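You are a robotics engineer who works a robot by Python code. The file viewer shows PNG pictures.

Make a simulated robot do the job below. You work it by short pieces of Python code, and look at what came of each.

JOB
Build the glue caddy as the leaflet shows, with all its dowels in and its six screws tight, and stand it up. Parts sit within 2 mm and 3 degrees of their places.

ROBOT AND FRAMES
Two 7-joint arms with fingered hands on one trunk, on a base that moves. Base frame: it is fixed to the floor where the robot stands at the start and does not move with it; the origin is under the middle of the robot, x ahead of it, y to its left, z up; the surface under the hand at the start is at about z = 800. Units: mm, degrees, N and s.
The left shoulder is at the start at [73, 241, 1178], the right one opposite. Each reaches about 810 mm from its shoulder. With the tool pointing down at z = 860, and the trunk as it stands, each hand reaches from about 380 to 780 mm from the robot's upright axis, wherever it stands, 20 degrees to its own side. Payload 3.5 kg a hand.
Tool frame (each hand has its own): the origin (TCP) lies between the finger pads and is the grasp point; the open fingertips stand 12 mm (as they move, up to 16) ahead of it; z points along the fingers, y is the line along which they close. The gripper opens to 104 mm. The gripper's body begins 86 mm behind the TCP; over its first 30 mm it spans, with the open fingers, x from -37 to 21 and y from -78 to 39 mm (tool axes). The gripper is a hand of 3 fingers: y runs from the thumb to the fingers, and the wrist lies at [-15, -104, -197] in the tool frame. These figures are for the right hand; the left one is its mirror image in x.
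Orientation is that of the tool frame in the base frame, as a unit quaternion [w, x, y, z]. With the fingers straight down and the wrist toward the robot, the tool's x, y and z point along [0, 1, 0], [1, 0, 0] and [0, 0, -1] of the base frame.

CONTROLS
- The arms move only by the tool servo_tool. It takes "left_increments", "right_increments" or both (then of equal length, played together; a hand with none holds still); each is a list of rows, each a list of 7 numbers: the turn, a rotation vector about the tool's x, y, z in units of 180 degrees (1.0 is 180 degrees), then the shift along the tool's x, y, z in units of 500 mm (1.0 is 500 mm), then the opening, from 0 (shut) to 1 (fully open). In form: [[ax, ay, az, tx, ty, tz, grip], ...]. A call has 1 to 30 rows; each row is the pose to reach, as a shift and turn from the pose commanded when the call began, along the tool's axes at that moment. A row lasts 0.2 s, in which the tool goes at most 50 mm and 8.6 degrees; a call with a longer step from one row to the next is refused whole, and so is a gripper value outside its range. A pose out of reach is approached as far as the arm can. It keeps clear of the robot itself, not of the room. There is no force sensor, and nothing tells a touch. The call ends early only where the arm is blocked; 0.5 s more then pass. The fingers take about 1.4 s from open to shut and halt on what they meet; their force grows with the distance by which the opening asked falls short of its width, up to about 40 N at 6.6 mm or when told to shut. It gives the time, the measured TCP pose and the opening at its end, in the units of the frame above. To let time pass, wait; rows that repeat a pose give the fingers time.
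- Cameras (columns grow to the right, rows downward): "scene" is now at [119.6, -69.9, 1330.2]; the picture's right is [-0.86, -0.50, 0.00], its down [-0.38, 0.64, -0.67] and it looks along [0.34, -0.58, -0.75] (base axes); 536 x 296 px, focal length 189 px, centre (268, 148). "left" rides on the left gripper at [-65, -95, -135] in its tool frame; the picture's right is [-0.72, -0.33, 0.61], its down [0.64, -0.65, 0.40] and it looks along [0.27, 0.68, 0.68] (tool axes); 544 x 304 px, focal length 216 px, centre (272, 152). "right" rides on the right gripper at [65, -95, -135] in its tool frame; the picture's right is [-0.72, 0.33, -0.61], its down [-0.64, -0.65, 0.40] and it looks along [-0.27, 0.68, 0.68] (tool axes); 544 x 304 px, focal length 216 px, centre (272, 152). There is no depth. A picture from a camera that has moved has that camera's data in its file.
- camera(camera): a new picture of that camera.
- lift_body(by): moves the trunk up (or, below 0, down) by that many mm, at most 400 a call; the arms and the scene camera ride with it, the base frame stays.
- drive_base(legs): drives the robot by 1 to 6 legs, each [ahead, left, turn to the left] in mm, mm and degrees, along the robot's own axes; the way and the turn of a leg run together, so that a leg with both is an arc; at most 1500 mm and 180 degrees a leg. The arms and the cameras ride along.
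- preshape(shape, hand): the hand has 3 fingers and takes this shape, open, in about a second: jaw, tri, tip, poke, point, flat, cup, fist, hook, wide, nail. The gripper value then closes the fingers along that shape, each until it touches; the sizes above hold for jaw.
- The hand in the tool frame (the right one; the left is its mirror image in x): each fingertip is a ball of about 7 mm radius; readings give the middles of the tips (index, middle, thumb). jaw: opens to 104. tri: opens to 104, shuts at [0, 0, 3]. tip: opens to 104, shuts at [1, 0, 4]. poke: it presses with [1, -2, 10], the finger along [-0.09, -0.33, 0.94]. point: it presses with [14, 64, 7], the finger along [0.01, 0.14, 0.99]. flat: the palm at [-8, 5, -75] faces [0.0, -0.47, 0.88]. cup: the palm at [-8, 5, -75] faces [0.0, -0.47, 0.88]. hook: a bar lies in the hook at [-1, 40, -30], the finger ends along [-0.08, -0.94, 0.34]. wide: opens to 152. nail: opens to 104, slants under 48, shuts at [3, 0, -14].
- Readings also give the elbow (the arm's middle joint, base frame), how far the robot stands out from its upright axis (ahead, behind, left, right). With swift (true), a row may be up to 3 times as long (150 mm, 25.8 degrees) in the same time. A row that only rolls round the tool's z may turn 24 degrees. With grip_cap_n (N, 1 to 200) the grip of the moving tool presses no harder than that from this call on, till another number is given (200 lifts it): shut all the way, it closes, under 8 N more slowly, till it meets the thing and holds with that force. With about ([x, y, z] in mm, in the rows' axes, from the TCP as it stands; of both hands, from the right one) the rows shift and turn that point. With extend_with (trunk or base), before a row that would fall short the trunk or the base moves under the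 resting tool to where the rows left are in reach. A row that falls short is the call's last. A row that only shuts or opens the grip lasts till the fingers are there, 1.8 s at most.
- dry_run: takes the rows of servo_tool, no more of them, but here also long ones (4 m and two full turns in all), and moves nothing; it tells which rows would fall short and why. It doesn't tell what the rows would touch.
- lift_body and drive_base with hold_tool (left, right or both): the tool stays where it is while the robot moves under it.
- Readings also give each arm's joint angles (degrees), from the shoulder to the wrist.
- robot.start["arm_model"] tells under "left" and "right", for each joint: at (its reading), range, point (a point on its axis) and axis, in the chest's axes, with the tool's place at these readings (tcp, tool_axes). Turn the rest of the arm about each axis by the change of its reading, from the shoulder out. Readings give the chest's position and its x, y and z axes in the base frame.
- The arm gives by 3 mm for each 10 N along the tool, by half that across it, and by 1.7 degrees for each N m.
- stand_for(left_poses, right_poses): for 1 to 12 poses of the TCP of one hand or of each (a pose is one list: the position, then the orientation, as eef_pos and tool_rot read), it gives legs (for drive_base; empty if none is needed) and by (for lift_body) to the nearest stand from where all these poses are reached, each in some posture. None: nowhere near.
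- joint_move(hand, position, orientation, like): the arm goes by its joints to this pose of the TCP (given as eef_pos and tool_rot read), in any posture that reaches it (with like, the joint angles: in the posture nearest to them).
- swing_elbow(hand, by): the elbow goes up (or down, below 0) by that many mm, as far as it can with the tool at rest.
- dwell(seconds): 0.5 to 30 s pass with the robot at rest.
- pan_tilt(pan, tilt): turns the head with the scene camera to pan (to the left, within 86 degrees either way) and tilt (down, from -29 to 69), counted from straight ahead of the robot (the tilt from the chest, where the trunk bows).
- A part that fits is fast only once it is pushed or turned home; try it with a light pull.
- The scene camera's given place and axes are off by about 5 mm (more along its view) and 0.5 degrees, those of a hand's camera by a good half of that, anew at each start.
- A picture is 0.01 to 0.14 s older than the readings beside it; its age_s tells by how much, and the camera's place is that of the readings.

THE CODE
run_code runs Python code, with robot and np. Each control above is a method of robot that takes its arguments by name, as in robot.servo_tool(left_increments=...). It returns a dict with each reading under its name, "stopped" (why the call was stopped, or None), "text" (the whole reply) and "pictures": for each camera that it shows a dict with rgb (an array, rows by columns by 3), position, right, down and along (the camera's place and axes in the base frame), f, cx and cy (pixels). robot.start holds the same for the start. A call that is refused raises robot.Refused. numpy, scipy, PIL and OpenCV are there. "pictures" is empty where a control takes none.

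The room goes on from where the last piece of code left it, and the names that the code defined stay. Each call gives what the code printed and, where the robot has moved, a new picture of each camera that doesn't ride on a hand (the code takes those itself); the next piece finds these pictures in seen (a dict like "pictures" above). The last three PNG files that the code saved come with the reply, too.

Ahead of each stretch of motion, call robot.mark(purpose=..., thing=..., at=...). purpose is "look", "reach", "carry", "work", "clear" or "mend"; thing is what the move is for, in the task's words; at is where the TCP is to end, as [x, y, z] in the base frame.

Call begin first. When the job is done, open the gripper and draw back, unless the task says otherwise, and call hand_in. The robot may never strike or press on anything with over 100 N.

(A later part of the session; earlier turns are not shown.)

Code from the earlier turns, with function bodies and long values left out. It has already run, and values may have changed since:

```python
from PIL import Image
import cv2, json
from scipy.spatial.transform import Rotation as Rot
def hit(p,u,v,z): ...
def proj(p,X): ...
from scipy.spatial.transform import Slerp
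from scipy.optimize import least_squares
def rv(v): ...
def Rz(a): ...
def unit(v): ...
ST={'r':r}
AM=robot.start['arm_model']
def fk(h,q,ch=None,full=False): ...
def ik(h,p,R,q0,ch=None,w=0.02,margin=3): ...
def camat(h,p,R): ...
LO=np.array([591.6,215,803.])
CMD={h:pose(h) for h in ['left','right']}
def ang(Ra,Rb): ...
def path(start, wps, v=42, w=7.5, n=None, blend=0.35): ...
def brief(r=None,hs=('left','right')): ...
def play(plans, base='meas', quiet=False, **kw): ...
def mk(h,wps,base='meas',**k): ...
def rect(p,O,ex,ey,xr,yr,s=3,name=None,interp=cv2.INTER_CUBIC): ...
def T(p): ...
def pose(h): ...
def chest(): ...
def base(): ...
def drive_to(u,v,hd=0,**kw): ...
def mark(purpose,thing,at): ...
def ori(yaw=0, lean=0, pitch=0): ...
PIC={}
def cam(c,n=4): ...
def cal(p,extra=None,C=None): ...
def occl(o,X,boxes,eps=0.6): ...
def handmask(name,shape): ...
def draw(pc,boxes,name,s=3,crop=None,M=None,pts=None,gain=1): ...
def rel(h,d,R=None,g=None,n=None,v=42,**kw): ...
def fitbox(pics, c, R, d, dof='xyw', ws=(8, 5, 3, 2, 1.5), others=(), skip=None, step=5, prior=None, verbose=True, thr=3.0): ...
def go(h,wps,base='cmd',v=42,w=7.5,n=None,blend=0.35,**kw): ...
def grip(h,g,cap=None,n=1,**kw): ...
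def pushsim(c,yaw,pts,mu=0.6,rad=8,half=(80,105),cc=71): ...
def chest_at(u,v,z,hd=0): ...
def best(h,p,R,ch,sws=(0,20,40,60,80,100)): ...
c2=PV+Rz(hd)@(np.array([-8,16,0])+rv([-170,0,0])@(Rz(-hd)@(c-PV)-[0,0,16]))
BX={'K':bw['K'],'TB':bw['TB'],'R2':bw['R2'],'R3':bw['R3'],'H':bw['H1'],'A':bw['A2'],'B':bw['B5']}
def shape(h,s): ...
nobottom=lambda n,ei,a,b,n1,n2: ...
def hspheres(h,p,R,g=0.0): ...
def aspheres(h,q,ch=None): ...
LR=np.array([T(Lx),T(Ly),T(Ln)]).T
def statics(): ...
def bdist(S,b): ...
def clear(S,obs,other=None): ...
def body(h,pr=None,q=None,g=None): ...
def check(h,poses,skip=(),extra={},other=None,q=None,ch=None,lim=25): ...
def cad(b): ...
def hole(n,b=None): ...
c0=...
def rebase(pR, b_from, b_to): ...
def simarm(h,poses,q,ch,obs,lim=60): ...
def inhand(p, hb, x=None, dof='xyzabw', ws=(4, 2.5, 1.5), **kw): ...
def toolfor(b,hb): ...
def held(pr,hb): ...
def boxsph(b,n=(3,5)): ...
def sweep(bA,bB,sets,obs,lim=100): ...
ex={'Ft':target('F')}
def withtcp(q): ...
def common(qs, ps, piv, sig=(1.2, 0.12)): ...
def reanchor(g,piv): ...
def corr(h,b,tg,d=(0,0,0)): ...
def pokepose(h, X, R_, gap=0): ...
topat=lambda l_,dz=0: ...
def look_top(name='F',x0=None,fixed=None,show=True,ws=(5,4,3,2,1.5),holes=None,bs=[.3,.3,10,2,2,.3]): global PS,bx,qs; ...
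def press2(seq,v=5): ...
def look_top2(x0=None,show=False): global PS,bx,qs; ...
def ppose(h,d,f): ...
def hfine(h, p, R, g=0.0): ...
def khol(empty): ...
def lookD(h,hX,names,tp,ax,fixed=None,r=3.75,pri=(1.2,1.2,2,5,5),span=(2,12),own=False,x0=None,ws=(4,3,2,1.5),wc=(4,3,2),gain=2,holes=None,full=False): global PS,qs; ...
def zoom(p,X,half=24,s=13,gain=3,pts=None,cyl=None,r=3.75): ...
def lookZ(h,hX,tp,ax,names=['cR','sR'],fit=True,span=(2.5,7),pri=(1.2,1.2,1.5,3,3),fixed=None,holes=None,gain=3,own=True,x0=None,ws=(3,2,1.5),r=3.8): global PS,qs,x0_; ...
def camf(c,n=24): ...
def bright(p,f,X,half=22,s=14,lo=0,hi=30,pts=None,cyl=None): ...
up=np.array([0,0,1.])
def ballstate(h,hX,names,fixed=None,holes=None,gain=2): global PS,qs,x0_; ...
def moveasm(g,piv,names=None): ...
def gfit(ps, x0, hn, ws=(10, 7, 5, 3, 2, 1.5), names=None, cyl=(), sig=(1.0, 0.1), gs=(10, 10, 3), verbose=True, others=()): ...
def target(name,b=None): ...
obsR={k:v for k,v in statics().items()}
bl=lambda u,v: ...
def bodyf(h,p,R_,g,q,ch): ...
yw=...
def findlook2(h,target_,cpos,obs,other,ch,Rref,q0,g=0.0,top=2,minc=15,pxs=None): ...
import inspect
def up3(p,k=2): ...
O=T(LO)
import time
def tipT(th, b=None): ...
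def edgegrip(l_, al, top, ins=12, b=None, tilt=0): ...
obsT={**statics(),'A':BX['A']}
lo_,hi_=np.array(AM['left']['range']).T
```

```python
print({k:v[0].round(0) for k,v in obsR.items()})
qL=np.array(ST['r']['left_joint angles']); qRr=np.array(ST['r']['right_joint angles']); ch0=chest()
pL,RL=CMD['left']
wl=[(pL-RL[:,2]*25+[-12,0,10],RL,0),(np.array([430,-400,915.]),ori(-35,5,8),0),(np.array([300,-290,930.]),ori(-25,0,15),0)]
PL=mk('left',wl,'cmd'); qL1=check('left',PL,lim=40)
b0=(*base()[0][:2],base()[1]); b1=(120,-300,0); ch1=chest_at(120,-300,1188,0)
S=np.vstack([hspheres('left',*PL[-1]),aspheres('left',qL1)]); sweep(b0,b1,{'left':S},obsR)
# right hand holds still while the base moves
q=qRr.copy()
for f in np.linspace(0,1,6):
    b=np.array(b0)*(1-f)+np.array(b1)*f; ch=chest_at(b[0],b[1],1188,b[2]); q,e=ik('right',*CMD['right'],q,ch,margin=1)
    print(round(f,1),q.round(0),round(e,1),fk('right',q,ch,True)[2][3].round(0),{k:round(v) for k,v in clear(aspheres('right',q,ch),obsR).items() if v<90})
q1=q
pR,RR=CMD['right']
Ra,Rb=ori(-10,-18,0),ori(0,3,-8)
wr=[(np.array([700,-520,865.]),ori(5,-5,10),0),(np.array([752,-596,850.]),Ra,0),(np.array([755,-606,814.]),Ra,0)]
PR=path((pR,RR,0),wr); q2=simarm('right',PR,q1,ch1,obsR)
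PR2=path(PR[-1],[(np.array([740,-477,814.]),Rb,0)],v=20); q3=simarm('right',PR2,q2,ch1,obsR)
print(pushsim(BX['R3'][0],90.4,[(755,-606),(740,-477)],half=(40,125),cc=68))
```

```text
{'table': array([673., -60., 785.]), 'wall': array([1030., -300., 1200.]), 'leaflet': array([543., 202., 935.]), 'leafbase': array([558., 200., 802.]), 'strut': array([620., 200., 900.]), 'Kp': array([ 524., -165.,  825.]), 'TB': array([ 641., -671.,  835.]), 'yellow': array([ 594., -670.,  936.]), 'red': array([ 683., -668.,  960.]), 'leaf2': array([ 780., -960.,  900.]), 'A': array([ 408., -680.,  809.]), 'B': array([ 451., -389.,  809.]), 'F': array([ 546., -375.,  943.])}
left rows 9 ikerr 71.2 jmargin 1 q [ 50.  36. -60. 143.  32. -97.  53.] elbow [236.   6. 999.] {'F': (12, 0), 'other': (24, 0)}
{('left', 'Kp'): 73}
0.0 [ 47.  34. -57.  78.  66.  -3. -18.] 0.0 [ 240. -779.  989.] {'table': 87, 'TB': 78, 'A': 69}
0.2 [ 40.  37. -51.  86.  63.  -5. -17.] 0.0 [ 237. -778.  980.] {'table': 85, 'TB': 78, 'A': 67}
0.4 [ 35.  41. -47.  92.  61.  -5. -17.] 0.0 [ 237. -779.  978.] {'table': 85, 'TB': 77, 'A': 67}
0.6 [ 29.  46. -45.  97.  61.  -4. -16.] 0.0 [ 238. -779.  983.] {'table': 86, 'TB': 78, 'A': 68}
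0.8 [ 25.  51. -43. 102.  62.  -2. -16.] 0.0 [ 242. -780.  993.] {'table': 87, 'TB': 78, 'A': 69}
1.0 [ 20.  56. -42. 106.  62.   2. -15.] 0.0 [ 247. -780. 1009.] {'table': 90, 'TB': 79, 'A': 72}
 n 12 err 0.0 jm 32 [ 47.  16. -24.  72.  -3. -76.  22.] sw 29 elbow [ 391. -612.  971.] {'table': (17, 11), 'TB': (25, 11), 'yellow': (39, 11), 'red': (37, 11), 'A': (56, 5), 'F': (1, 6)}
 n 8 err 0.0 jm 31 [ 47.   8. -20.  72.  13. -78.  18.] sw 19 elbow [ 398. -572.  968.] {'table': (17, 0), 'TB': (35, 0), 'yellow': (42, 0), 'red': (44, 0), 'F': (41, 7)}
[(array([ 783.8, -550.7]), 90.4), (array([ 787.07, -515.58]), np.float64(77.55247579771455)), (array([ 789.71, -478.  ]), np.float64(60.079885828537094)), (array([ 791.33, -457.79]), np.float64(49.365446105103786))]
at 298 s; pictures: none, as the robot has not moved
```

```python
def elbowat(h,W,ch,sw,L1=303,L2=280):
    sg=1 if h=='left' else -1; c,C=ch; S=c+C@[20,240.5*sg,0]; d=np.linalg.norm(W-S); dd=np.clip(d,60,L1+L2-1)
    e=(W-S)/d; a=(L1**2-L2**2+dd*dd)/(2*dd); r=np.sqrt(max(L1**2-a*a,0)); e1=unit(np.array([0,0,-1.])+e*e[2]); e2=np.cross(e,e1); e2*=np.sign(e2@C[:,1]*sg)
    return S+e*a+r*(e1*np.cos(np.radians(sw))+e2*np.sin(np.radians(sw))),S,d
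def wristof(h,p,R_): return p+R_@[15 if h=='left' else -15,-104,-197]
def allsph(h,x,ch,sw,load=None):
    W=wristof(h,x[0],x[1]); E,S,d=elbowat(h,W,ch,sw)
    o=[hspheres(h,x[0],x[1],x[2]),[[*(W+(E-W)*t),48+8*t] for t in np.linspace(0.15,1,6)]]
    if load is not None: o.append(np.c_[x[0]+load[:,:3]@x[1].T,load[:,3]])
    return np.vstack(o),d
def plan(h,a,b,obs,ch=None,sw=30,nv=1,load=None,other=None,want=30,init=None,ns=14,gs=None,wl=0.02):
    # via poses between a and b (each (p,R,g)) that keep clear of obs
    ch=ch or chest(); sl=Slerp([0,1],Rot.from_matrix([a[1],b[1]])); fs=(np.arange(nv)+1)/(nv+1)
    v0=init or [(a[0]+(b[0]-a[0])*f,sl(f).as_matrix(),a[2]+(b[2]-a[2])*f) for f in fs]; nv=len(v0); ob=list(obs.values())
    def dists(S):
        o=[bdist(S,x) for x in ob]
        if other is not None: o.append((np.linalg.norm(S[:,None,:3]-other[None,:,:3],axis=2)-S[:,None,3]-other[None,:,3]).min(1))
        return np.array(o)
    Da,Db=dists(allsph(h,a,ch,sw,load)[0]),dists(allsph(h,b,ch,sw,load)[0])
    def via(x): return [(v[0]+x[6*i:6*i+3],rv(x[6*i+3:6*i+6]/4)@v[1],v[2]) for i,v in enumerate(v0)]
    def f(x):
        P_=path(a,via(x)+[b],v=1e3,w=1e3,n=ns); o=[]
        for i,y in enumerate(P_[:-1]):
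            S,d=allsph(h,y,ch,sw,load); lim=np.minimum(want,np.minimum(Da+np.linalg.norm(y[0]-a[0])*0.2,Db+np.linalg.norm(y[0]-b[0])*0.2))
            o+=[np.maximum(lim-dists(S),0).max(1),[max(0,265-d),max(0,d-565)]]
        return np.r_[np.concatenate(o),x*wl]
    s=least_squares(f,np.zeros(6*nv),diff_step=None,x_scale=20,max_nfev=25,jac=lambda x:(lambda f0:np.array([(f(x+np.eye(len(x))[k]*1.0)-f0) for k in range(len(x))]).T)(f(x)))
    V=via(s.x); print('via',[(v[0].round(0).tolist(),round(ang(v[1],w[1]))) for v,w in zip(V,v0)],'viol',round(s.fun[:-6*nv].max(),1)); return V+[b]
t0=time.time()
pre=(np.array([755,-604,840.]),Ra,0)
wr=plan('right',(pR,RR,0),pre,obsR,ch1,sw=35,nv=2,want=35)
PR=path((pR,RR,0),wr+[(np.array([755,-606,814.]),Ra,0)]); q2=simarm('right',PR,q1,ch1,obsR); print(time.time()-t0)
for endL in [(np.array([375,-215,950.]),ori(-20,0,5),0),(np.array([360,-250,930.]),ori(-35,0,5),0)]:
    wl=[(pL-RL[:,2]*25+[-12,0,10],RL,0),(np.array([440,-400,915.]),ori(-38,5,5),0),endL]
    PL=mk('left',wl,'cmd'); qL1=check('left',PL,lim=40)
    S=np.vstack([hspheres('left',*PL[-1]),aspheres('left',qL1)]); sweep(b0,b1,{'left':S},obsR)
```

```text
via [([683.0, -532.0, 858.0], 6), ([728.0, -568.0, 851.0], 7)] viol 0.3
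 n 12 err 0.0 jm 34 [ 45.  11. -17.  72.  -9. -75.  16.] sw 20 elbow [ 388. -591.  962.] {'table': (17, 11), 'TB': (25, 11), 'yellow': (35, 4), 'red': (37, 11), 'A': (52, 6), 'F': (35, 6)}
4.797607898712158
left rows 10 ikerr 16.7 jmargin 1 q [ 50.  57. -48. 143.  46. -82.  50.] elbow [ 189.   91. 1063.] {'F': (12, 0), 'other': (24, 0)}
{('left', 'leaflet'): 99, ('left', 'Kp'): 88}
left rows 9 ikerr 10.8 jmargin 1 q [ 48.  56. -52. 143.  45. -73.  39.] elbow [ 186.   87. 1052.] {'F': (12, 0), 'other': (24, 0)}
{('left', 'Kp'): 68}
at 298 s; pictures: none, as the robot has not moved
```

```python
S2=(-80,-420,0); ch2=chest_at(*S2[:2],1188,S2[2])
tg=target('R3'); O_,A_=cad(BX['B']); l_,Z_,X_=A_.T
Rins=np.array([X_,-Z_,l_]).T; print(np.linalg.det(Rins))
pins=tg[0]+[0,0,20]+l_*(-2)
obsW={**obsR,'R3':(tg[0]+[0,0,20],tg[1],tg[2])}
bq=best('right',pins,Rins,ch2); print(bq[:3])
oth=np.vstack([hspheres('right',pins,Rins,0.75),aspheres('right',bq[0][2],ch2)])
foot=O_+A_@[-71,30,15]
Rref=ori(-45,0,40); q0=best('left',np.array([400,-260,900.]),Rref,ch2)[0][2]; print(q0)
for cpos in [(390,-380,900),(400,-340,900),(380,-420,900),(420,-360,930),(370,-390,860),(420,-300,880)]:
    print(cpos,round(np.linalg.norm(foot-cpos))); findlook2('left',foot,np.array(cpos,float),obsW,oth,ch2,Rref,q0,top=2,minc=20)
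```

```text
1.0000000000000002
[(45, 100, array([  77.,   31., -102.,   65.,   39.,   36.,  127.])), (39, 40, array([ 46.,  20., -36.,  65., 125., -41.,   0.])), (33, 20, array([ 42.,  10., -17.,  65., 104., -51.,   7.]))]
[  5.  16.   5. 118.  70. -55. -47.]
(390, -380, 900) 174
turn 108 clear 28 110 (460, 220) [ 477. -532.  884.] [ 0.91 -0.34 -0.23] jm 26
turn 122 clear 25 107 (460, 220) [ 465. -534.  859.] [ 0.9  -0.38 -0.21] jm 27
(400, -340, 900) 186
turn 107 clear 24 114 (460, 220) [ 457. -507.  900.] [ 0.82 -0.52 -0.21] jm 31
turn 121 clear 37 108 (460, 220) [ 443. -509.  875.] [ 0.8  -0.56 -0.19] jm 32
(380, -420, 900) 172
turn 110 clear 26 114 (460, 220) [ 497. -549.  869.] [ 0.97 -0.12 -0.22] jm 17
turn 124 clear 24 102 (420, 150) [ 512. -535.  881.] [ 1.   -0.03  0.02] jm 15
(420, -360, 930) 175
turn 121 clear 28 121 (460, 220) [ 458. -522.  873.] [ 0.76 -0.51 -0.4 ] jm 28
(370, -390, 860) 178
(420, -300, 880) 194
turn 107 clear 25 108 (460, 220) [ 444. -472.  909.] [ 0.7  -0.7  -0.11] jm 12
at 298 s; pictures: none, as the robot has not moved
```

```python
def visible(h,p,R_,X,boxes,sph=None,hm=None):
    c=camat(h,p,R_); X=np.atleast_2d(X); uv=proj(c,X); hm=HM[h] if hm is None else hm
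    ok=((X-c['position'])@c['along']>30)&(uv[:,0]>15)&(uv[:,0]<529)&(uv[:,1]>12)&(uv[:,1]<292)
    iu=np.clip(uv,0,[543,303]).astype(int); ok&=~hm[iu[:,1],iu[:,0]]
    if not ok.any(): return ok,c
    if boxes: ok&=~occl(c['position'],X,boxes)
    if sph is not None:
        for i,x in enumerate(X):
            d=x-c['position']; L=np.linalg.norm(d); d/=L; t=np.clip((sph[:,:3]-c['position'])@d,0,L); 
            if (np.linalg.norm(c['position']+t[:,None]*d-sph[:,:3],axis=1)<sph[:,3]).any(): ok[i]=False
    return ok,c
HM={h:handmask(h,(304,544,3))>0 for h in('left','right')}
def watch(h,X,pref,Rref,obs,other,ch,boxes,N=6000,sp=70,sr=25,minc=22,sw=30,wt=0.8,wp=0.15,top=4,g=0.0,score=None,seed=0):
    rng=np.random.default_rng(seed); out=[]; X=np.atleast_2d(X)
    for rnd in range(3):
        for k in range(N if rnd==0 else N//3):
            if rnd and out: o=out[rng.integers(min(len(out),8))]; p_=o[1]+rng.normal(0,sp/3/rnd,3); R_=rv(rng.normal(0,sr/3/rnd,3))@o[2]
            else: p_=pref+rng.normal(0,sp,3); R_=rv(rng.normal(0,sr,3))@Rref
            ok,c=visible(h,p_,R_,X,None)
            if not ok.all(): continue
            s=np.linalg.norm(X.mean(0)-c['position'])+wt*ang(R_,Rref)+wp*np.linalg.norm(p_-pref)+(score(c) if score else 0)
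            if len(out)>8 and s>out[8][0]: continue
            S,d=allsph(h,(p_,R_,g),ch,sw)
            if not 265<d<565 or min(clear(S,obs,other).values())<minc: continue
            if not visible(h,p_,R_,X,boxes,other)[0].all(): continue
            out.append((s,p_,R_,c['position'])); out.sort(key=lambda x:x[0])
    for s,p_,R_,c in out[:top]: print(round(s),'tcp',p_.round(0),'z',R_[:,2].round(2),'y',R_[:,1].round(2),'cam',c.round(0),'dist',round(np.linalg.norm(X.mean(0)-c)),'turn',round(ang(R_,Rref)))
    return [(o[1],o[2]) for o in out[:top]]
Xs=np.array([O_+A_@x for x in ([-66,24,12],[-61,79,22],[-61,79,50],[-80,81,22])])
t0=time.time(); W=watch('left',Xs,np.array([420,-330,880.]),ori(-35,0,35),obsW,oth,ch2,[BX['F'],BX['B']]); print(time.time()-t0)
```

```text
158 tcp [ 469. -320.  857.] z [ 0.16  0.71 -0.68] y [0.56 0.5  0.65] cam [ 445. -494.  867.] dist 75 turn 94
160 tcp [ 470. -321.  864.] z [ 0.27  0.74 -0.62] y [0.48 0.45 0.75] cam [ 440. -495.  862.] dist 77 turn 94
161 tcp [ 469. -322.  859.] z [ 0.03  0.67 -0.74] y [0.64 0.56 0.53] cam [ 453. -496.  883.] dist 77 turn 95
162 tcp [ 475. -324.  863.] z [ 0.18  0.68 -0.71] y [0.58 0.51 0.63] cam [ 446. -497.  879.] dist 80 turn 92
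2.858546257019043
at 298 s; pictures: none, as the robot has not moved
```

```python
def reach(h,ch,q0,p_,R_,obs=None):
    lo,hi=np.array(AM[h]['range']).T; q=np.array(q0,float); s0=fk(h,q,ch)
    for x in path((*s0,0),[(p_,R_,0)],v=70,w=15): q,e=ik(h,x[0],x[1],q,ch,margin=1)
    print('  q',q.round(0),'jm',round(np.minimum(q-lo,hi-q).min()),'err',round(e,1),'elbow',fk(h,q,ch,True)[2][3].round(0),{k:round(v) for k,v in clear(aspheres(h,q,ch),obs or {}).items() if v<60}); return q
q0=best('left',np.array([400,-260,900.]),ori(-25,0,30),ch2,sws=(30,))[0][2]; print(q0)
for wt in (1.5,2.5):
    W=watch('left',Xs,np.array([440,-330,880.]),ori(-25,0,30),obsW,oth,ch2,[BX['F'],BX['B']],wt=wt,top=2,score=lambda c:max(0,170-np.linalg.norm(c['position']-Xs.mean(0))))
    for w in W: reach('left',ch2,q0,*w,obsW)
```

```text
[  5.  26. -12. 130.  23. -51.   4.]
220 tcp [ 489. -402.  861.] z [ 0.52 -0.21 -0.82] y [ 0.77 -0.3   0.57] cam [ 323. -403.  918.] dist 198 turn 6
222 tcp [ 484. -399.  859.] z [ 0.51 -0.18 -0.84] y [ 0.77 -0.32  0.54] cam [ 318. -401.  919.] dist 202 turn 4
  q [ 18.  -2. -24. 101.  -2. -39.   5.] jm 21 err 0.0 elbow [  65. -202.  893.] {}
  q [ 18.  -1. -25. 102.  -3. -42.   5.] jm 22 err 0.0 elbow [  65. -199.  892.] {}
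222 tcp [ 486. -394.  865.] z [ 0.47 -0.18 -0.87] y [ 0.79 -0.36  0.5 ] cam [ 324. -393.  932.] dist 205 turn 2
222 tcp [ 486. -396.  862.] z [ 0.46 -0.23 -0.86] y [ 0.78 -0.36  0.51] cam [ 323. -388.  930.] dist 206 turn 1
  q [ 21.   1. -26. 103.   1. -47.   4.] jm 24 err 0.0 elbow [  82. -186.  897.] {}
  q [ 21.   2. -25. 102.   6. -45.   4.] jm 25 err 0.0 elbow [  81. -179.  896.] {}
at 298 s; pictures: none, as the robot has not moved
```

```python
RW=ori(-25,0,30)
wl=[(pL-RL[:,2]*22+[-14,0,8],RL,0),(np.array([455,-400,900.]),ori(-38,6,14),0),(np.array([435,-235,897.]),RW,0)]
PL=mk('left',wl,'cmd'); qL1=check('left',PL,lim=40)
S=np.vstack([hspheres('left',*PL[-1]),aspheres('left',qL1)]); sweep(b0,b1,{'left':S},obsR)
mark('clear','corner dowel',wl[-1][0]); play({'left':PL},'cmd')
mark('reach','front rail',pre[0]); drive_to(120,-300,0,hold_tool='right'); brief(ST['r'],('left','right')); print(chest()[0])
PIC['r46']=cam('right'); PIC['l46']=cam('left'); Image.fromarray(np.vstack([up3(PIC['l46']),up3(PIC['r46'])])).save('a.png')
```

```text
left rows 9 ikerr 0.0 jmargin 8 q [ 25.  59. -50. 136.  -4. -44.  60.] elbow [ 121.   95. 1023.] {'F': (13, 0), 'other': (25, 0)}
{('left', 'table'): 81, ('left', 'leaflet'): 74, ('left', 'Kp'): 32, ('left', 'B'): 94, ('left', 'F'): 89}
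left p [ 434.36 -233.5   896.3 ] z [ 0.45 -0.21 -0.87] y [ 0.79 -0.37  0.5 ] open 0.2 cmd-meas [ 0.64 -1.5   0.7 ] 0.21 q [26.8, 60.4, -51.8, 135.8, -4.7, -43.8, 61.8]
t 300.1 stopped None
base T (array([ 114.94, -298.45,    0.  ]), 0.20000000000000284) stopped None
left p [ 568.37 -145.49  897.8 ] z [ 0.45 -0.22 -0.87] y [ 0.78 -0.38  0.5 ] open 0.2 cmd-meas [0. 0. 0.] 0.0 q [26.9, 60.3, -51.8, 135.8, -4.6, -43.9, 61.7]
right p [ 630.39 -500.16  847.5 ] z [ 0.54  0.38 -0.75] y [0.59 0.47 0.66] open 0.0 cmd-meas [0. 0. 0.] 0.0 q [17.5, 55.0, -38.8, 107.3, 59.3, -0.4, -13.1]
t 303.9 stopped None
[ 171.23 -301.54 1185.  ]
at 304 s; pictures: scene, a.png
```

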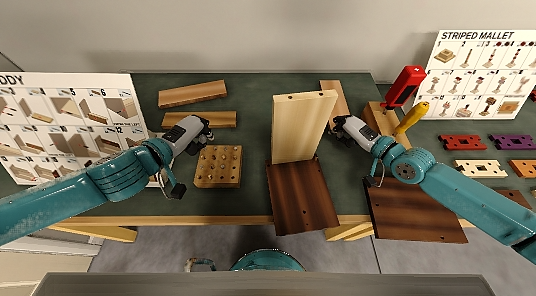

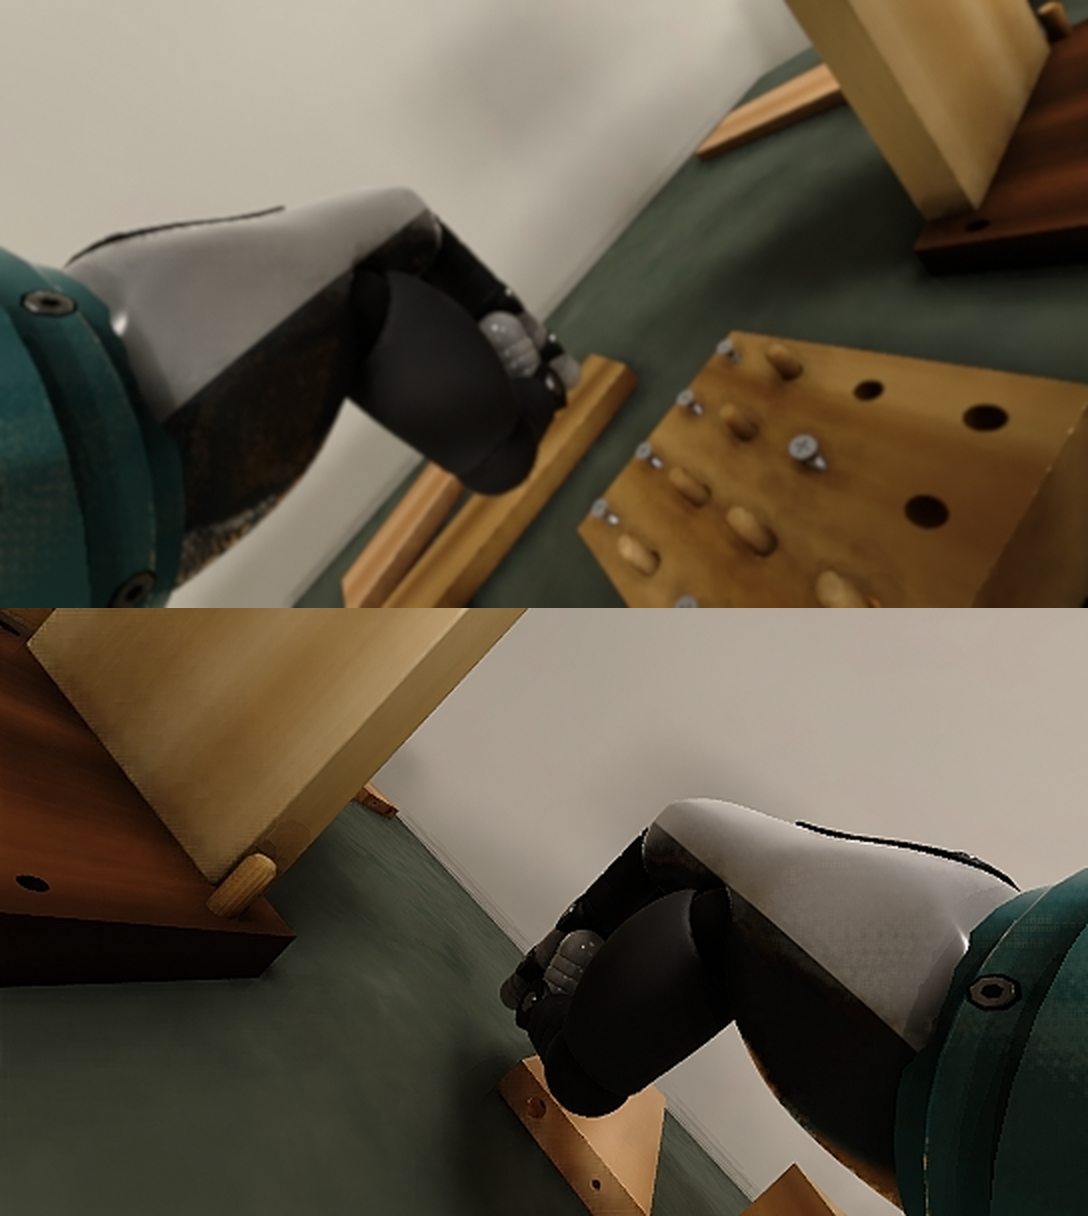

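```python
ch1=chest(); pR,RR=CMD['right']; q1=np.array(ST['r']['right_joint angles'])
wr=plan('right',(pR,RR,0),pre,obsR,ch1,sw=35,nv=2,want=35,init=wr[:2])
PR=path((pR,RR,0),wr); q2=simarm('right',PR,q1,ch1,obsR)
play({'right':PR},'cmd')
PIC['r47']=cam('right'); PIC['s47']=cam('scene')
b,_=fitbox([cal(PIC['r47']),cal(PIC['r46']),cal(PIC['s47'])],*BX['R3'],ws=(5,3,2,1.5),skip=nobottom)
draw(cal(PIC['r47']),{'R3':b,'TB':BX['TB']},'a.png',2)
```

```text
via [([681.0, -536.0, 859.0], 0), ([733.0, -571.0, 851.0], 3)] viol 0.5
 n 11 err 0.0 jm 33 [ 46.  11. -16.  76.  -9. -80.  14.] sw 19 elbow [ 394. -592.  963.] {'table': (36, 0), 'TB': (27, 10), 'yellow': (35, 4), 'red': (39, 10), 'A': (48, 5), 'F': (34, 6)}
right p [ 753.96 -604.72  840.6 ] z [-0.06 -0.31 -0.95] y [ 0.98 -0.18 -0.  ] open 0.0 cmd-meas [ 1.04  0.72 -0.6 ] 0.29 q [46.0, 11.7, -17.1, 76.1, -8.1, -80.5, 15.5]
t 306.6 stopped None
fit [ 781.52 -550.9   809.2 ] turn [ 0.    0.   90.33] dx [-2.28 -0.2  -0.07] sd [0.48 0.08 0.05] n [109, 22, 29] med [0.11, 0.66, 0.23]
at 307 s; pictures: scene, a.png
```

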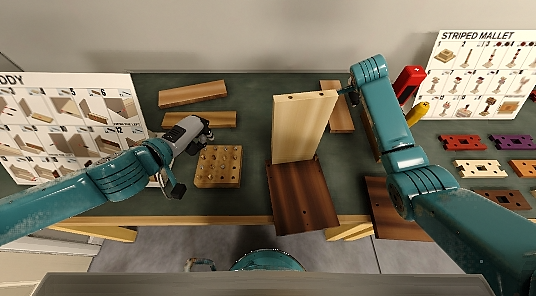

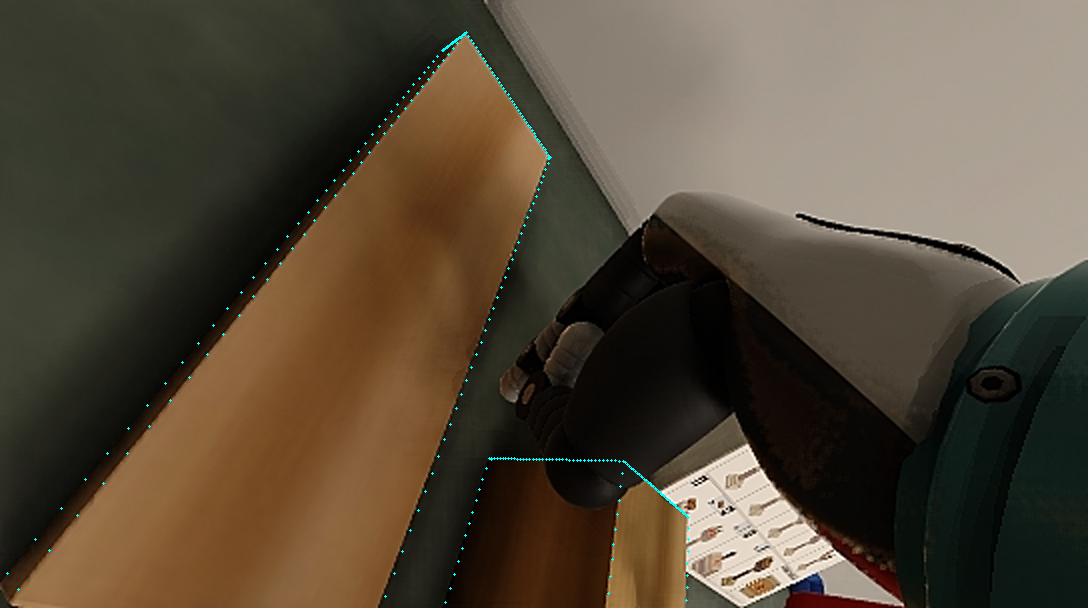

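```python
BX['R3']=b
print(pushsim(b[0],90.33,[(753,-606),(738,-477)],half=(40,125),cc=68)[-1])
mark('work','front rail',[738,-477,814])
P_=mk('right',[(np.array([754,-605,813.5]),Ra,0)],'cmd',v=25)
P_+=path(P_[-1],[(np.array([738,-477,813.5]),Rb,0)],v=17)
P_+=path(P_[-1],[(np.array([742,-484,822.]),Rb,0),(np.array([770,-478,880.]),ori(25,-4,-3),0)],v=40)
simarm('right',P_,np.array(ST['r']['right_joint angles']),ch1,obsR)
play({'right':P_},'cmd')
PIC['r48']=cam('right'); PIC['s48']=cam('scene')
draw(cal(PIC['r48']),{'R3':(np.array([789,-458,809.2]),Rz(49),b[2])},'a.png',2)
```

```text
(array([ 789.02, -457.5 ]), np.float64(49.419939970865045))
 n 16 err 0.0 jm 26 [ 54.   7. -16.  71.  21. -80. -12.] sw 16 elbow [ 426. -572.  993.] {'table': (17, 2), 'TB': (26, 1), 'yellow': (46, 1), 'red': (37, 1), 'F': (34, 10)}
right p [ 768.68 -478.1   880.9 ] z [-0.02 -0.09 -1.  ] y [ 0.91  0.42 -0.05] open 0.0 cmd-meas [ 1.32  0.1  -0.9 ] 0.29 q [57.5, 15.1, -29.1, 71.6, 31.3, -76.4, -3.7]
t 310.3 stopped None
at 310 s; pictures: scene, a.png
```

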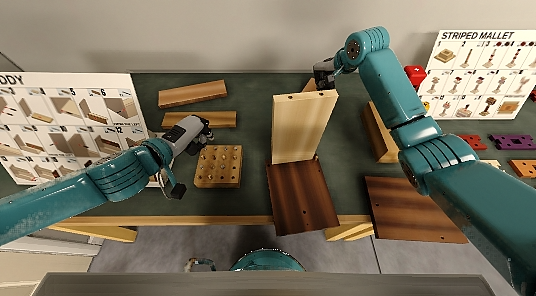

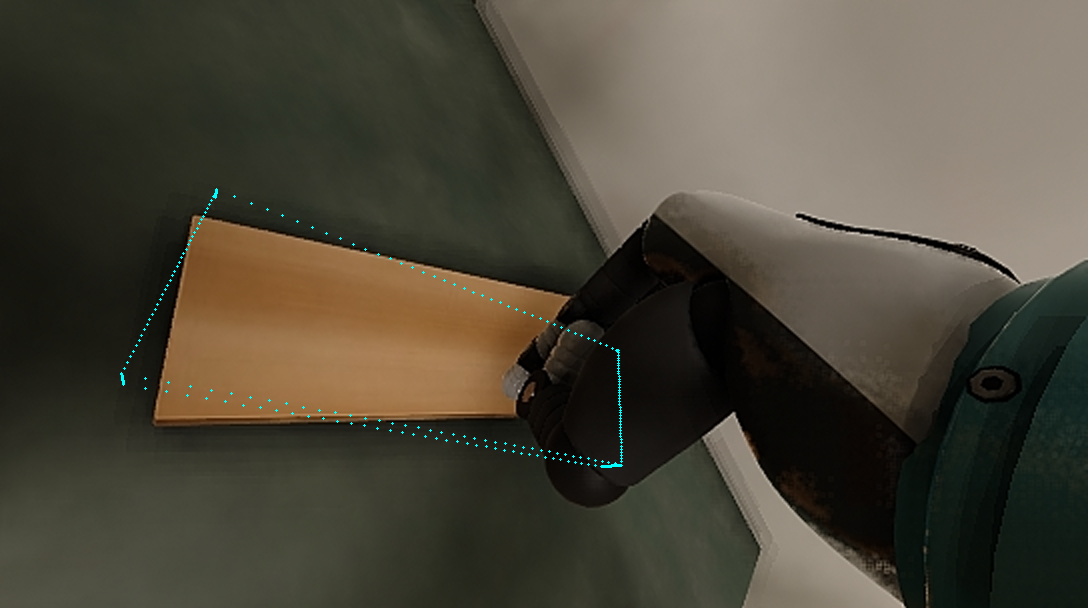

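```python
q_=cal(PIC['r48'])
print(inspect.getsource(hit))
c1=hit(q_,(193/2,216/2),818.2); c2=hit(q_,(154/2,423/2),818.2); print(c1,c2,np.linalg.norm(c1-c2))
ex=unit(c1-c2); ey=np.cross([0,0,1],ex); c0=(c1+c2)/2-ey*125; c0[2]=809.2; yw=np.degrees(np.arctan2(ex[1],ex[0])); print(c0,yw)
b,_=fitbox([q_,cal(PIC['s48'])],c0,Rz(yw),(80,250,18),ws=(5,3,2,1.5),skip=nobottom,others=[BX['F']]); BX['R3']=b
draw(q_,{'R3':b},'a.png',2)
yw=np.degrees(np.arctan2(b[1][1,0],b[1][0,0]))
q1=np.array(ST['r']['right_joint angles'])
for ln in (0,-6,-12):
    Rg=ori(yw,ln,0); pg=b[0].copy(); pg[2]=812.5
    P_=path((*CMD['right'],1),[(pg+[0,0,45],Rg,1),(pg,Rg,1)]); print(ln); simarm('right',P_,q1,ch1,obsR)
```

```text
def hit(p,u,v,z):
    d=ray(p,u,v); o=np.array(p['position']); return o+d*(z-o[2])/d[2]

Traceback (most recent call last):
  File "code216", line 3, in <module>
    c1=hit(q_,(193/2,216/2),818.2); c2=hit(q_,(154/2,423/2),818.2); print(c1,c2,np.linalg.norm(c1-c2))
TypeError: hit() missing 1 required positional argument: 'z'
at 310 s; pictures: none, as the robot has not moved
```

```python
c1=hit(q_,193/2,216/2,818.2); c2=hit(q_,154/2,423/2,818.2); print(c1,c2,np.linalg.norm(c1-c2))
ex=unit(c1-c2); ey=np.cross([0,0,1],ex); c0=(c1+c2)/2-ey*125; c0[2]=809.2; yw=np.degrees(np.arctan2(ex[1],ex[0])); print(c0,yw)
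b,_=fitbox([q_,cal(PIC['s48'])],c0,Rz(yw),(80,250,18),ws=(5,3,2,1.5),skip=nobottom,others=[BX['F']]); BX['R3']=b
draw(q_,{'R3':b},'a.png',2)
yw=np.degrees(np.arctan2(b[1][1,0],b[1][0,0]))
q1=np.array(ST['r']['right_joint angles'])
for ln in (0,-6,-12):
    Rg=ori(yw,ln,0); pg=b[0].copy(); pg[2]=812.5
    P_=path((*CMD['right'],1),[(pg+[0,0,45],Rg,1),(pg,Rg,1)]); print(ln); simarm('right',P_,q1,ch1,obsR)
```

```text
[ 708.68 -356.17  818.2 ] [ 669.65 -425.83  818.2 ] 79.84904725238822
[ 798.21 -452.1   809.2 ] 60.737614454503486
fit [ 797.96 -451.58  809.2 ] turn [ 0.    0.   60.18] dx [-0.26  0.52 -0.55] sd [0.15 0.24 0.17] n [76, 10] med [0.29, 0.3]
0
 n 7 err 7.1 jm 9 [ 76.   3. -24.  11.  59. -60. -71.] sw -81 elbow [ 480. -545. 1093.] {'table': (16, 6), 'yellow': (43, 2), 'red': (34, 3), 'F': (56, 6)}
-6
 n 7 err 0.0 jm 26 [ 69.   6. -27.  28.  56. -61. -64.] sw 27 elbow [ 466. -560. 1056.] {'table': (16, 6), 'yellow': (43, 2), 'red': (38, 4)}
-12
 n 7 err 0.0 jm 33 [ 62.  10. -30.  44.  52. -59. -57.] sw 31 elbow [ 448. -578. 1026.] {'table': (16, 6), 'yellow': (44, 3), 'red': (45, 4)}
at 310 s; pictures: a.png
```

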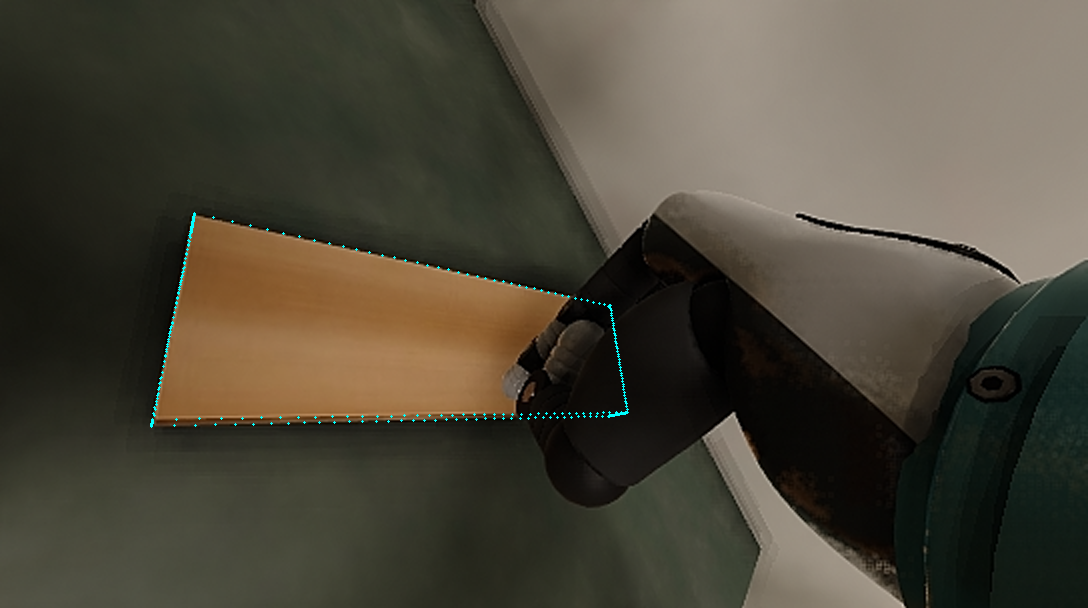

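```python
LN=-8; Rg=ori(yw,LN,0); pg=BX['R3'][0].copy(); pg[2]=814
hb=(Rg.T@(BX['R3'][0]-pg),Rg.T@BX['R3'][1],BX['R3'][2]); LD=boxsph(hb,(2,3))
S2=(-50,-400,0); ch2=chest_at(*S2[:2],1186,0); bS1=(*base()[0][:2],base()[1])
tg=target('R3'); pi_,Ri_=toolfor((tg[0]+[0,0,30]-l_*22,tg[1],tg[2]),hb); print(pi_,Ri_.round(2))
ob={k:v for k,v in obsR.items() if k in('yellow','red','F','TB','A','B','wall')}
def carrycost(x,show=False):
    M1=(x[:3],ori(x[3],x[4],x[5]),.75); M2=(*rebase(M1[:2],bS1,S2),.75); cl=[]
    A1=path((pg+[0,0,25],Rg,.75),[(pg+[-15,10,70],ori(yw-5,LN+8),.75),M1],v=1e3,w=1e3,n=8); A3=path(M2,[(pi_,Ri_,.75)],v=1e3,w=1e3,n=4)
    ds=[]
    for y in A1: S,d=allsph('right',y,ch1,30,LD); c=clear(S,ob); c['tab']=(S[:,2]-S[:,3]).min()-800+15; cl.append(c); ds.append(d)
    S0=S
    for f in (.2,.4,.6,.8,1): S=S0.copy(); S[:,:3]+=(M2[0]-M1[0])*f; cl.append(clear(S,ob))
    for y in A3[:-1]: S,d=allsph('right',y,ch2,30,LD); c=clear(S,ob); c['F']+=8; c['B']+=10; cl.append(c); ds.append(d)
    m=np.array([min(c.values()) for c in cl]); L=np.linalg.norm(M1[0]-pg)+np.linalg.norm(M2[0]-pi_)+3*(ang(Rg,M1[1])+ang(M1[1],Ri_))
    if show: print([(min(c,key=c.get),round(min(c.values()))) for c in cl],round(L),np.round(ds))
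    return (np.maximum(36-m,0)**2).sum()+L*0.5+(np.maximum(np.array(ds)-560,0)**2).sum()+(np.maximum(270-np.array(ds),0)**2).sum()
from scipy.optimize import minimize
for x0 in ([720,-410,990,10,55,0],[700,-420,950,50,30,0]):
    s=minimize(carrycost,x0,method='Nelder-Mead',options=dict(maxfev=450,initial_simplex=np.vstack([x0,x0+np.diag([30,30,30,15,15,10.])]))); print(s.x.round(0),round(s.fun)); carrycost(s.x,True)
```

```text
[ 529.98 -476.14  973.2 ] [[-0.02  0.99 -0.15]
 [ 0.14  0.15  0.98]
 [ 0.99  0.   -0.14]]
[ 751. -445. 1051.   13.   52.  -17.] 368
[('red', 41), ('red', 41), ('red', 36), ('red', 35), ('red', 38), ('red', 43), ('red', 50), ('red', 54), ('red', 64), ('red', 59), ('red', 51), ('red', 42), ('yellow', 36), ('red', 43), ('yellow', 36), ('F', 33)] 712 [560. 555. 556. 557. 555. 550. 542. 537. 525. 498. 483.]
[ 732. -452. 1061.   23.   55.  -15.] 370
[('red', 41), ('red', 40), ('red', 35), ('red', 35), ('red', 39), ('red', 45), ('red', 51), ('red', 54), ('red', 64), ('red', 57), ('red', 51), ('yellow', 41), ('yellow', 36), ('red', 51), ('yellow', 36), ('F', 33)] 719 [560. 555. 558. 560. 560. 558. 551. 547. 534. 504. 485.]
at 310 s; pictures: none, as the robot has not moved
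```

```python
M1=(np.array([748,-446,1052.]),ori(14,52,-16),0.0)
mark('reach','front rail',pg); shape('right','jaw')
go('right',[(pg+[0,0,34],Rg,0.95),(pg+[0,0,3],Rg,0.95)],v=30)
t,R_=pose('right'); ft=np.array(ST['r']['right_fingertips']); print(ft); print([(BX['R3'][1].T@(t+R_@f-BX['R3'][0])).round(1) for f in ft])
PIC['r49']=cam('right'); q_=cal(PIC['r49']); b,_=fitbox([q_],*BX['R3'],ws=(3,2,1.5),skip=nobottom); draw(q_,{'R3':b},'a.png',2)
```

```text
jaw 95.4 [[5.3, 54.1, 4.4], [-10.9, 55.9, 3.5], [0.1, -55.9, 3.2]]
right p [ 796.23 -449.88  817.6 ] z [ 0.12 -0.07 -0.99] y [0.5  0.87 0.  ] open 97.1 cmd-meas [ 1.73 -1.69 -0.6 ] 0.04 q [65.8, 8.0, -29.4, 36.7, 54.9, -61.3, -59.5]
t 313.2 stopped None
[[  6.4  55.9   4.2]
 [-11.4  56.6   3.4]
 [ -0.6 -56.9   1.8]]
[array([56.5,  8.1,  3.4]), array([57.2, -9.4,  6.7]), array([-56.3,   1.5,   6.7])]
fit [ 798.06 -452.55  809.2 ] turn [ 0.    0.   60.47] dx [ 0.1  -0.97  0.28] sd [0.09 0.12 0.08] n [111] med [0.14]
at 313 s; pictures: scene, a.png
```

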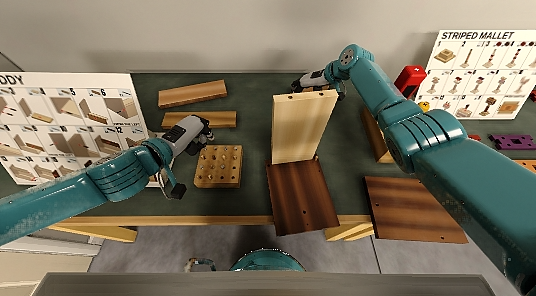

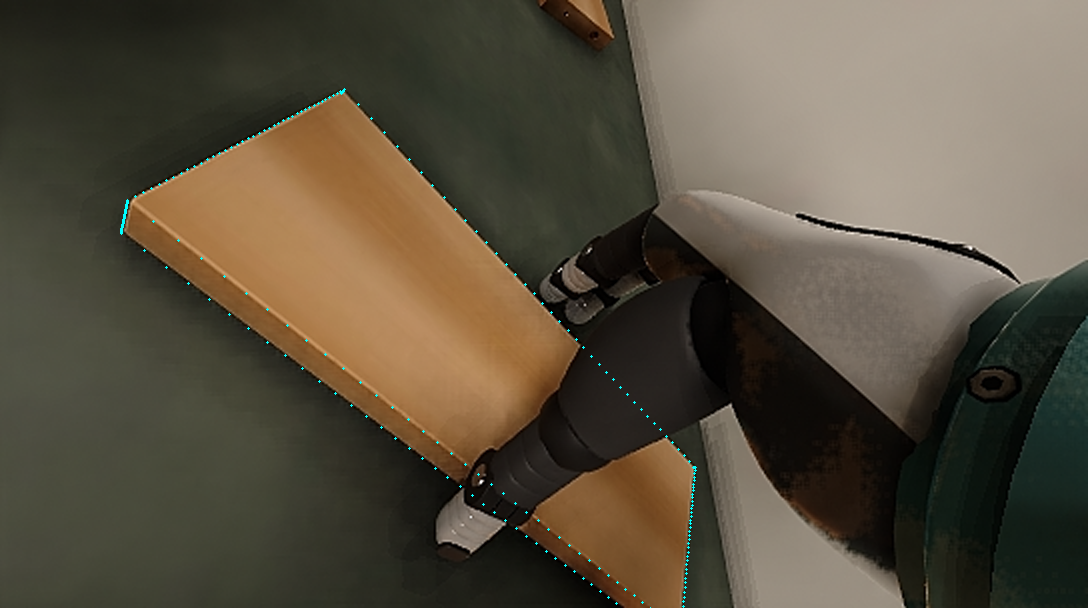

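```python
BX['R3']=b
rel('right',[0.5,-1.0,-4.8],g=0.86)
grip('right',0.0,cap=35)
mark('carry','front rail',pi_)
t,R_=pose('right'); ft=np.array(ST['r']['right_fingertips']); print([(BX['R3'][1].T@(t+R_@f-BX['R3'][0])).round(1) for f in ft])
hb=(R_.T@(b[0]-t),R_.T@b[1],b[2])
go('right',[(pg+[0,0,25],Rg,0),(pg+[-15,10,70],ori(yw-5,LN+8),0)],v=30)
PIC['r50']=cam('right'); hb2,q_,bb=inhand(PIC['r50'],hb,ws=(6,4,2.5,1.5)); print(hb2[0].round(1),np.degrees(Rot.from_matrix(hb2[1]@hb[1].T).as_rotvec()).round(1),ST['r']['right_fingertips']); draw(q_,{'R3':bb},'a.png',2)
```

```text
right p [ 796.82 -451.37  812.6 ] z [ 0.12 -0.07 -0.99] y [ 0.5   0.87 -0.  ] open 92.3 cmd-meas [ 1.64 -1.21 -0.4 ] 0.13 q [66.3, 7.6, -29.2, 34.5, 55.2, -60.4, -60.9]
t 313.9 stopped None
right p [ 796.95 -450.89  812.4 ] z [ 0.12 -0.07 -0.99] y [ 0.5   0.87 -0.  ] open 86.0 cmd-meas [ 1.51 -1.69 -0.2 ] 0.15 q [66.3, 7.5, -29.2, 34.5, 55.3, -60.4, -60.9]
t 314.6 stopped None
tips [[5.1, 46.0, 5.4], [-11.4, 46.5, 4.1], [0.6, -42.5, 5.1]]
[array([46.9,  5.8, -2.9]), array([ 47.3, -10.3,   0.7]), array([-41.6,   1.9,  -1.9])]
right p [ 783.26 -440.5   885.6 ] z [ 0.  0. -1.] y [0.57 0.82 0.  ] open 85.8 cmd-meas [-0.3  -1.08 -1.6 ] 0.26 q [67.6, 10.4, -27.9, 47.9, 54.4, -73.4, -43.2]
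t 315.8 stopped None
fit [ 783.98 -435.79  878.54] turn [ 7.67  3.79 54.93] dx [ 0.1   5.56 -1.8   0.05  0.08 -0.17] sd [0.12 0.27 0.26 0.17 0.26 0.13] n [158] med [0.07]
[1.8 3.7 5.2] [0.  0.1 0.2] [[6.0, 45.1, 5.1], [-11.4, 45.5, 4.5], [0.6, -42.5, 5.1]]
at 316 s; pictures: scene, a.png
```

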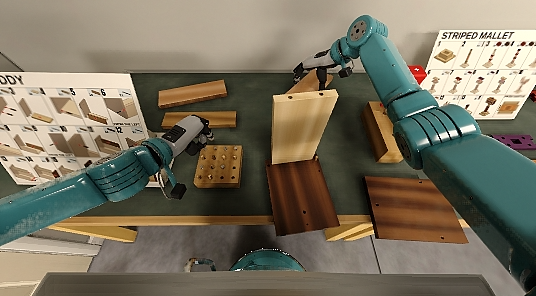

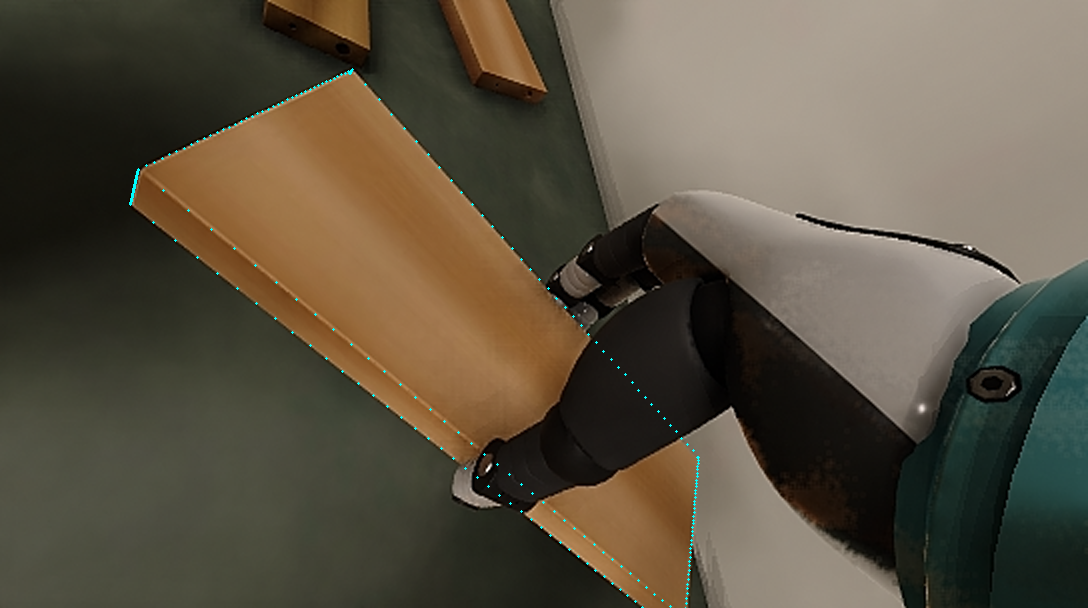

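```python
hb=hb2
P_=mk('right',[M1],'cmd'); check('right',P_,skip=('R3',),lim=45)
play({'right':P_},'cmd')
bS1=(*base()[0][:2],base()[1]); LD=boxsph(hb,(2,3)); t,R_=CMD['right']
sweep(bS1,S2,{'left':body('left'),'right':np.vstack([body('right',g=.8),np.c_[t+LD[:,:3]@R_.T,LD[:,3]]])},obsR,lim=60)
PIC['r51']=cam('right'); hb2,q_,bb=inhand(PIC['r51'],hb,ws=(10,6,4,2.5,1.5)); print(hb2[0].round(1),np.degrees(Rot.from_matrix(hb2[1]@hb[1].T).as_rotvec()).round(1),ST['r']['right_fingertips']); draw(q_,{'R3':bb},'a.png',2)
```

```text
right rows 11 ikerr 0.0 jmargin 21 q [ 71.  15.  -9.  58.  63. -94.  25.] elbow [ 464. -614. 1074.] {'red': (36, 3)}
right p [ 746.43 -442.82 1052.  ] z [-0.36  0.72 -0.59] y [ 0.93  0.23 -0.28] open 85.4 cmd-meas [ 1.57 -3.18  0.  ] 0.07 q [70.8, 15.0, -10.4, 58.5, 64.3, -93.7, 25.8]
t 318.5 stopped None
{('left', 'Kp'): 32, ('right', 'yellow'): 36, ('right', 'red'): 38}
fit [ 748.69 -438.66 1049.48] turn [58.51 23.09  5.3 ] dx [-0.36 -1.82 -0.48  1.11  0.87  1.35] sd [0.12 0.31 0.12 0.2  0.11 0.19] n [155] med [0.06]
[0.2 3.1 4.3] [ 1.7  0.9 -0.6] [[6.0, 45.1, 5.1], [-12.1, 45.9, 3.3], [0.6, -42.5, 5.1]]
at 319 s; pictures: scene, a.png
```

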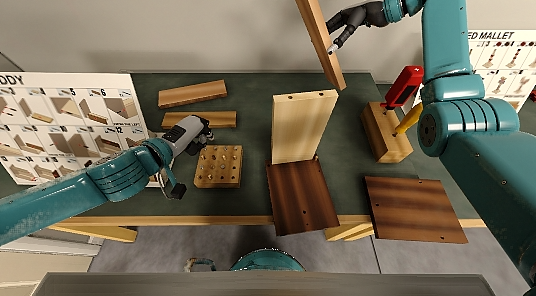

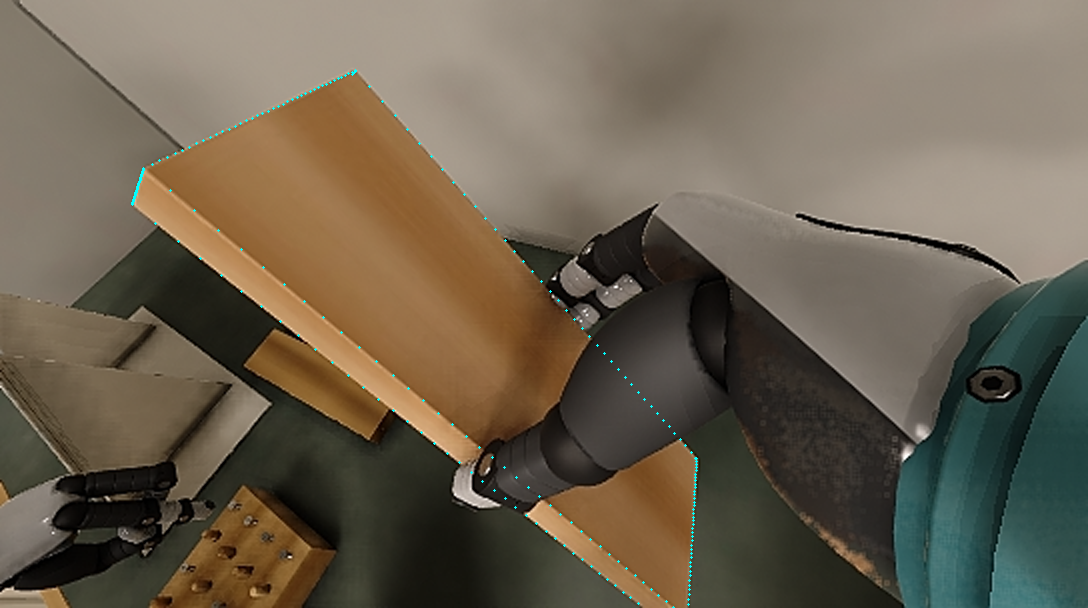

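```python
hb=hb2
drive_to(*S2); ch2=chest()
pi_,Ri_=toolfor((tg[0]+[0,0,27]-l_*10,tg[1],tg[2]),hb)
a=(*CMD['right'],0.8)
wr=plan('right',a,(pi_,Ri_,0.8),obsR,ch2,sw=30,nv=1,load=LD,want=30); wr=[(w[0],w[1],0) for w in wr]
WL=[(np.array([440,-320,885.]),RW,0),(np.array([484,-386,864.]),RW,0)]
PR=mk('right',wr,'cmd'); PL=mk('left',WL,'cmd',n=len(PR))
check('right',PR,skip=('R3',),lim=45); check('left',PL,skip=('R3',),lim=45)
print([round(min(clear(np.c_[x[0]+LD[:,:3]@x[1].T,LD[:,3]],obsR).values())) for x in PR])
```

```text
base T (array([ -53.62, -400.25,    0.  ]), -0.29999999999999716) stopped None
via [([532.0, -519.0, 1008.0], 3)] viol 0.1
right rows 6 ikerr 0.0 jmargin 23 q [ 33.   1.   4.  85.  72. -68.  20.] elbow [ 174. -653.  920.] {'yellow': (42, 2), 'F': (18, 5)}
left rows 6 ikerr 0.0 jmargin 10 q [ 40.  27. -61. 110.  -8. -52.  53.] elbow [184. -49. 952.] {'B': (30, 5), 'F': (24, 5)}
[50, 56, 43, 29, 13, 7]
at 320 s; pictures: scene
```

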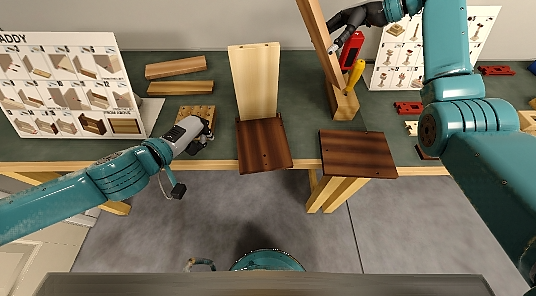

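```python
PR=mk('right',wr,'cmd',v=32,w=6); PL=mk('left',WL,'cmd',n=len(PR))
play({'left':PL,'right':PR},'cmd')
X0=[np.zeros(6)]*3
PS=[cam('left'),cam('right'),cam('scene')]
b=held(withtcp(cal(PS[1]))['tcp'],hb)
Image.fromarray(np.vstack([draw(cal(p),{'B':BX['B'],'F':BX['F'],'R3':b},None,2,gain=1.2,pts=[hole('cR')+up*18,hole('sR')]) for p in PS[:2]])).save('a.png')
```

```text
left p [ 484.19 -384.89  863.9 ] z [ 0.45 -0.21 -0.87] y [ 0.78 -0.37  0.5 ] open 0.2 cmd-meas [-0.19 -1.11  0.1 ] 0.16 q [39.2, 27.1, -59.9, 110.4, -7.1, -51.1, 52.3]
right p [ 522.94 -464.84  971.4 ] z [-0.12  0.98 -0.16] y [ 0.99  0.12 -0.01] open 85.5 cmd-meas [ 2.02  0.67 -0.72] 0.18 q [33.0, 10.9, -8.1, 85.5, 82.0, -57.9, 22.5]
t 322.1 stopped None
at 322 s; pictures: scene, a.png
```

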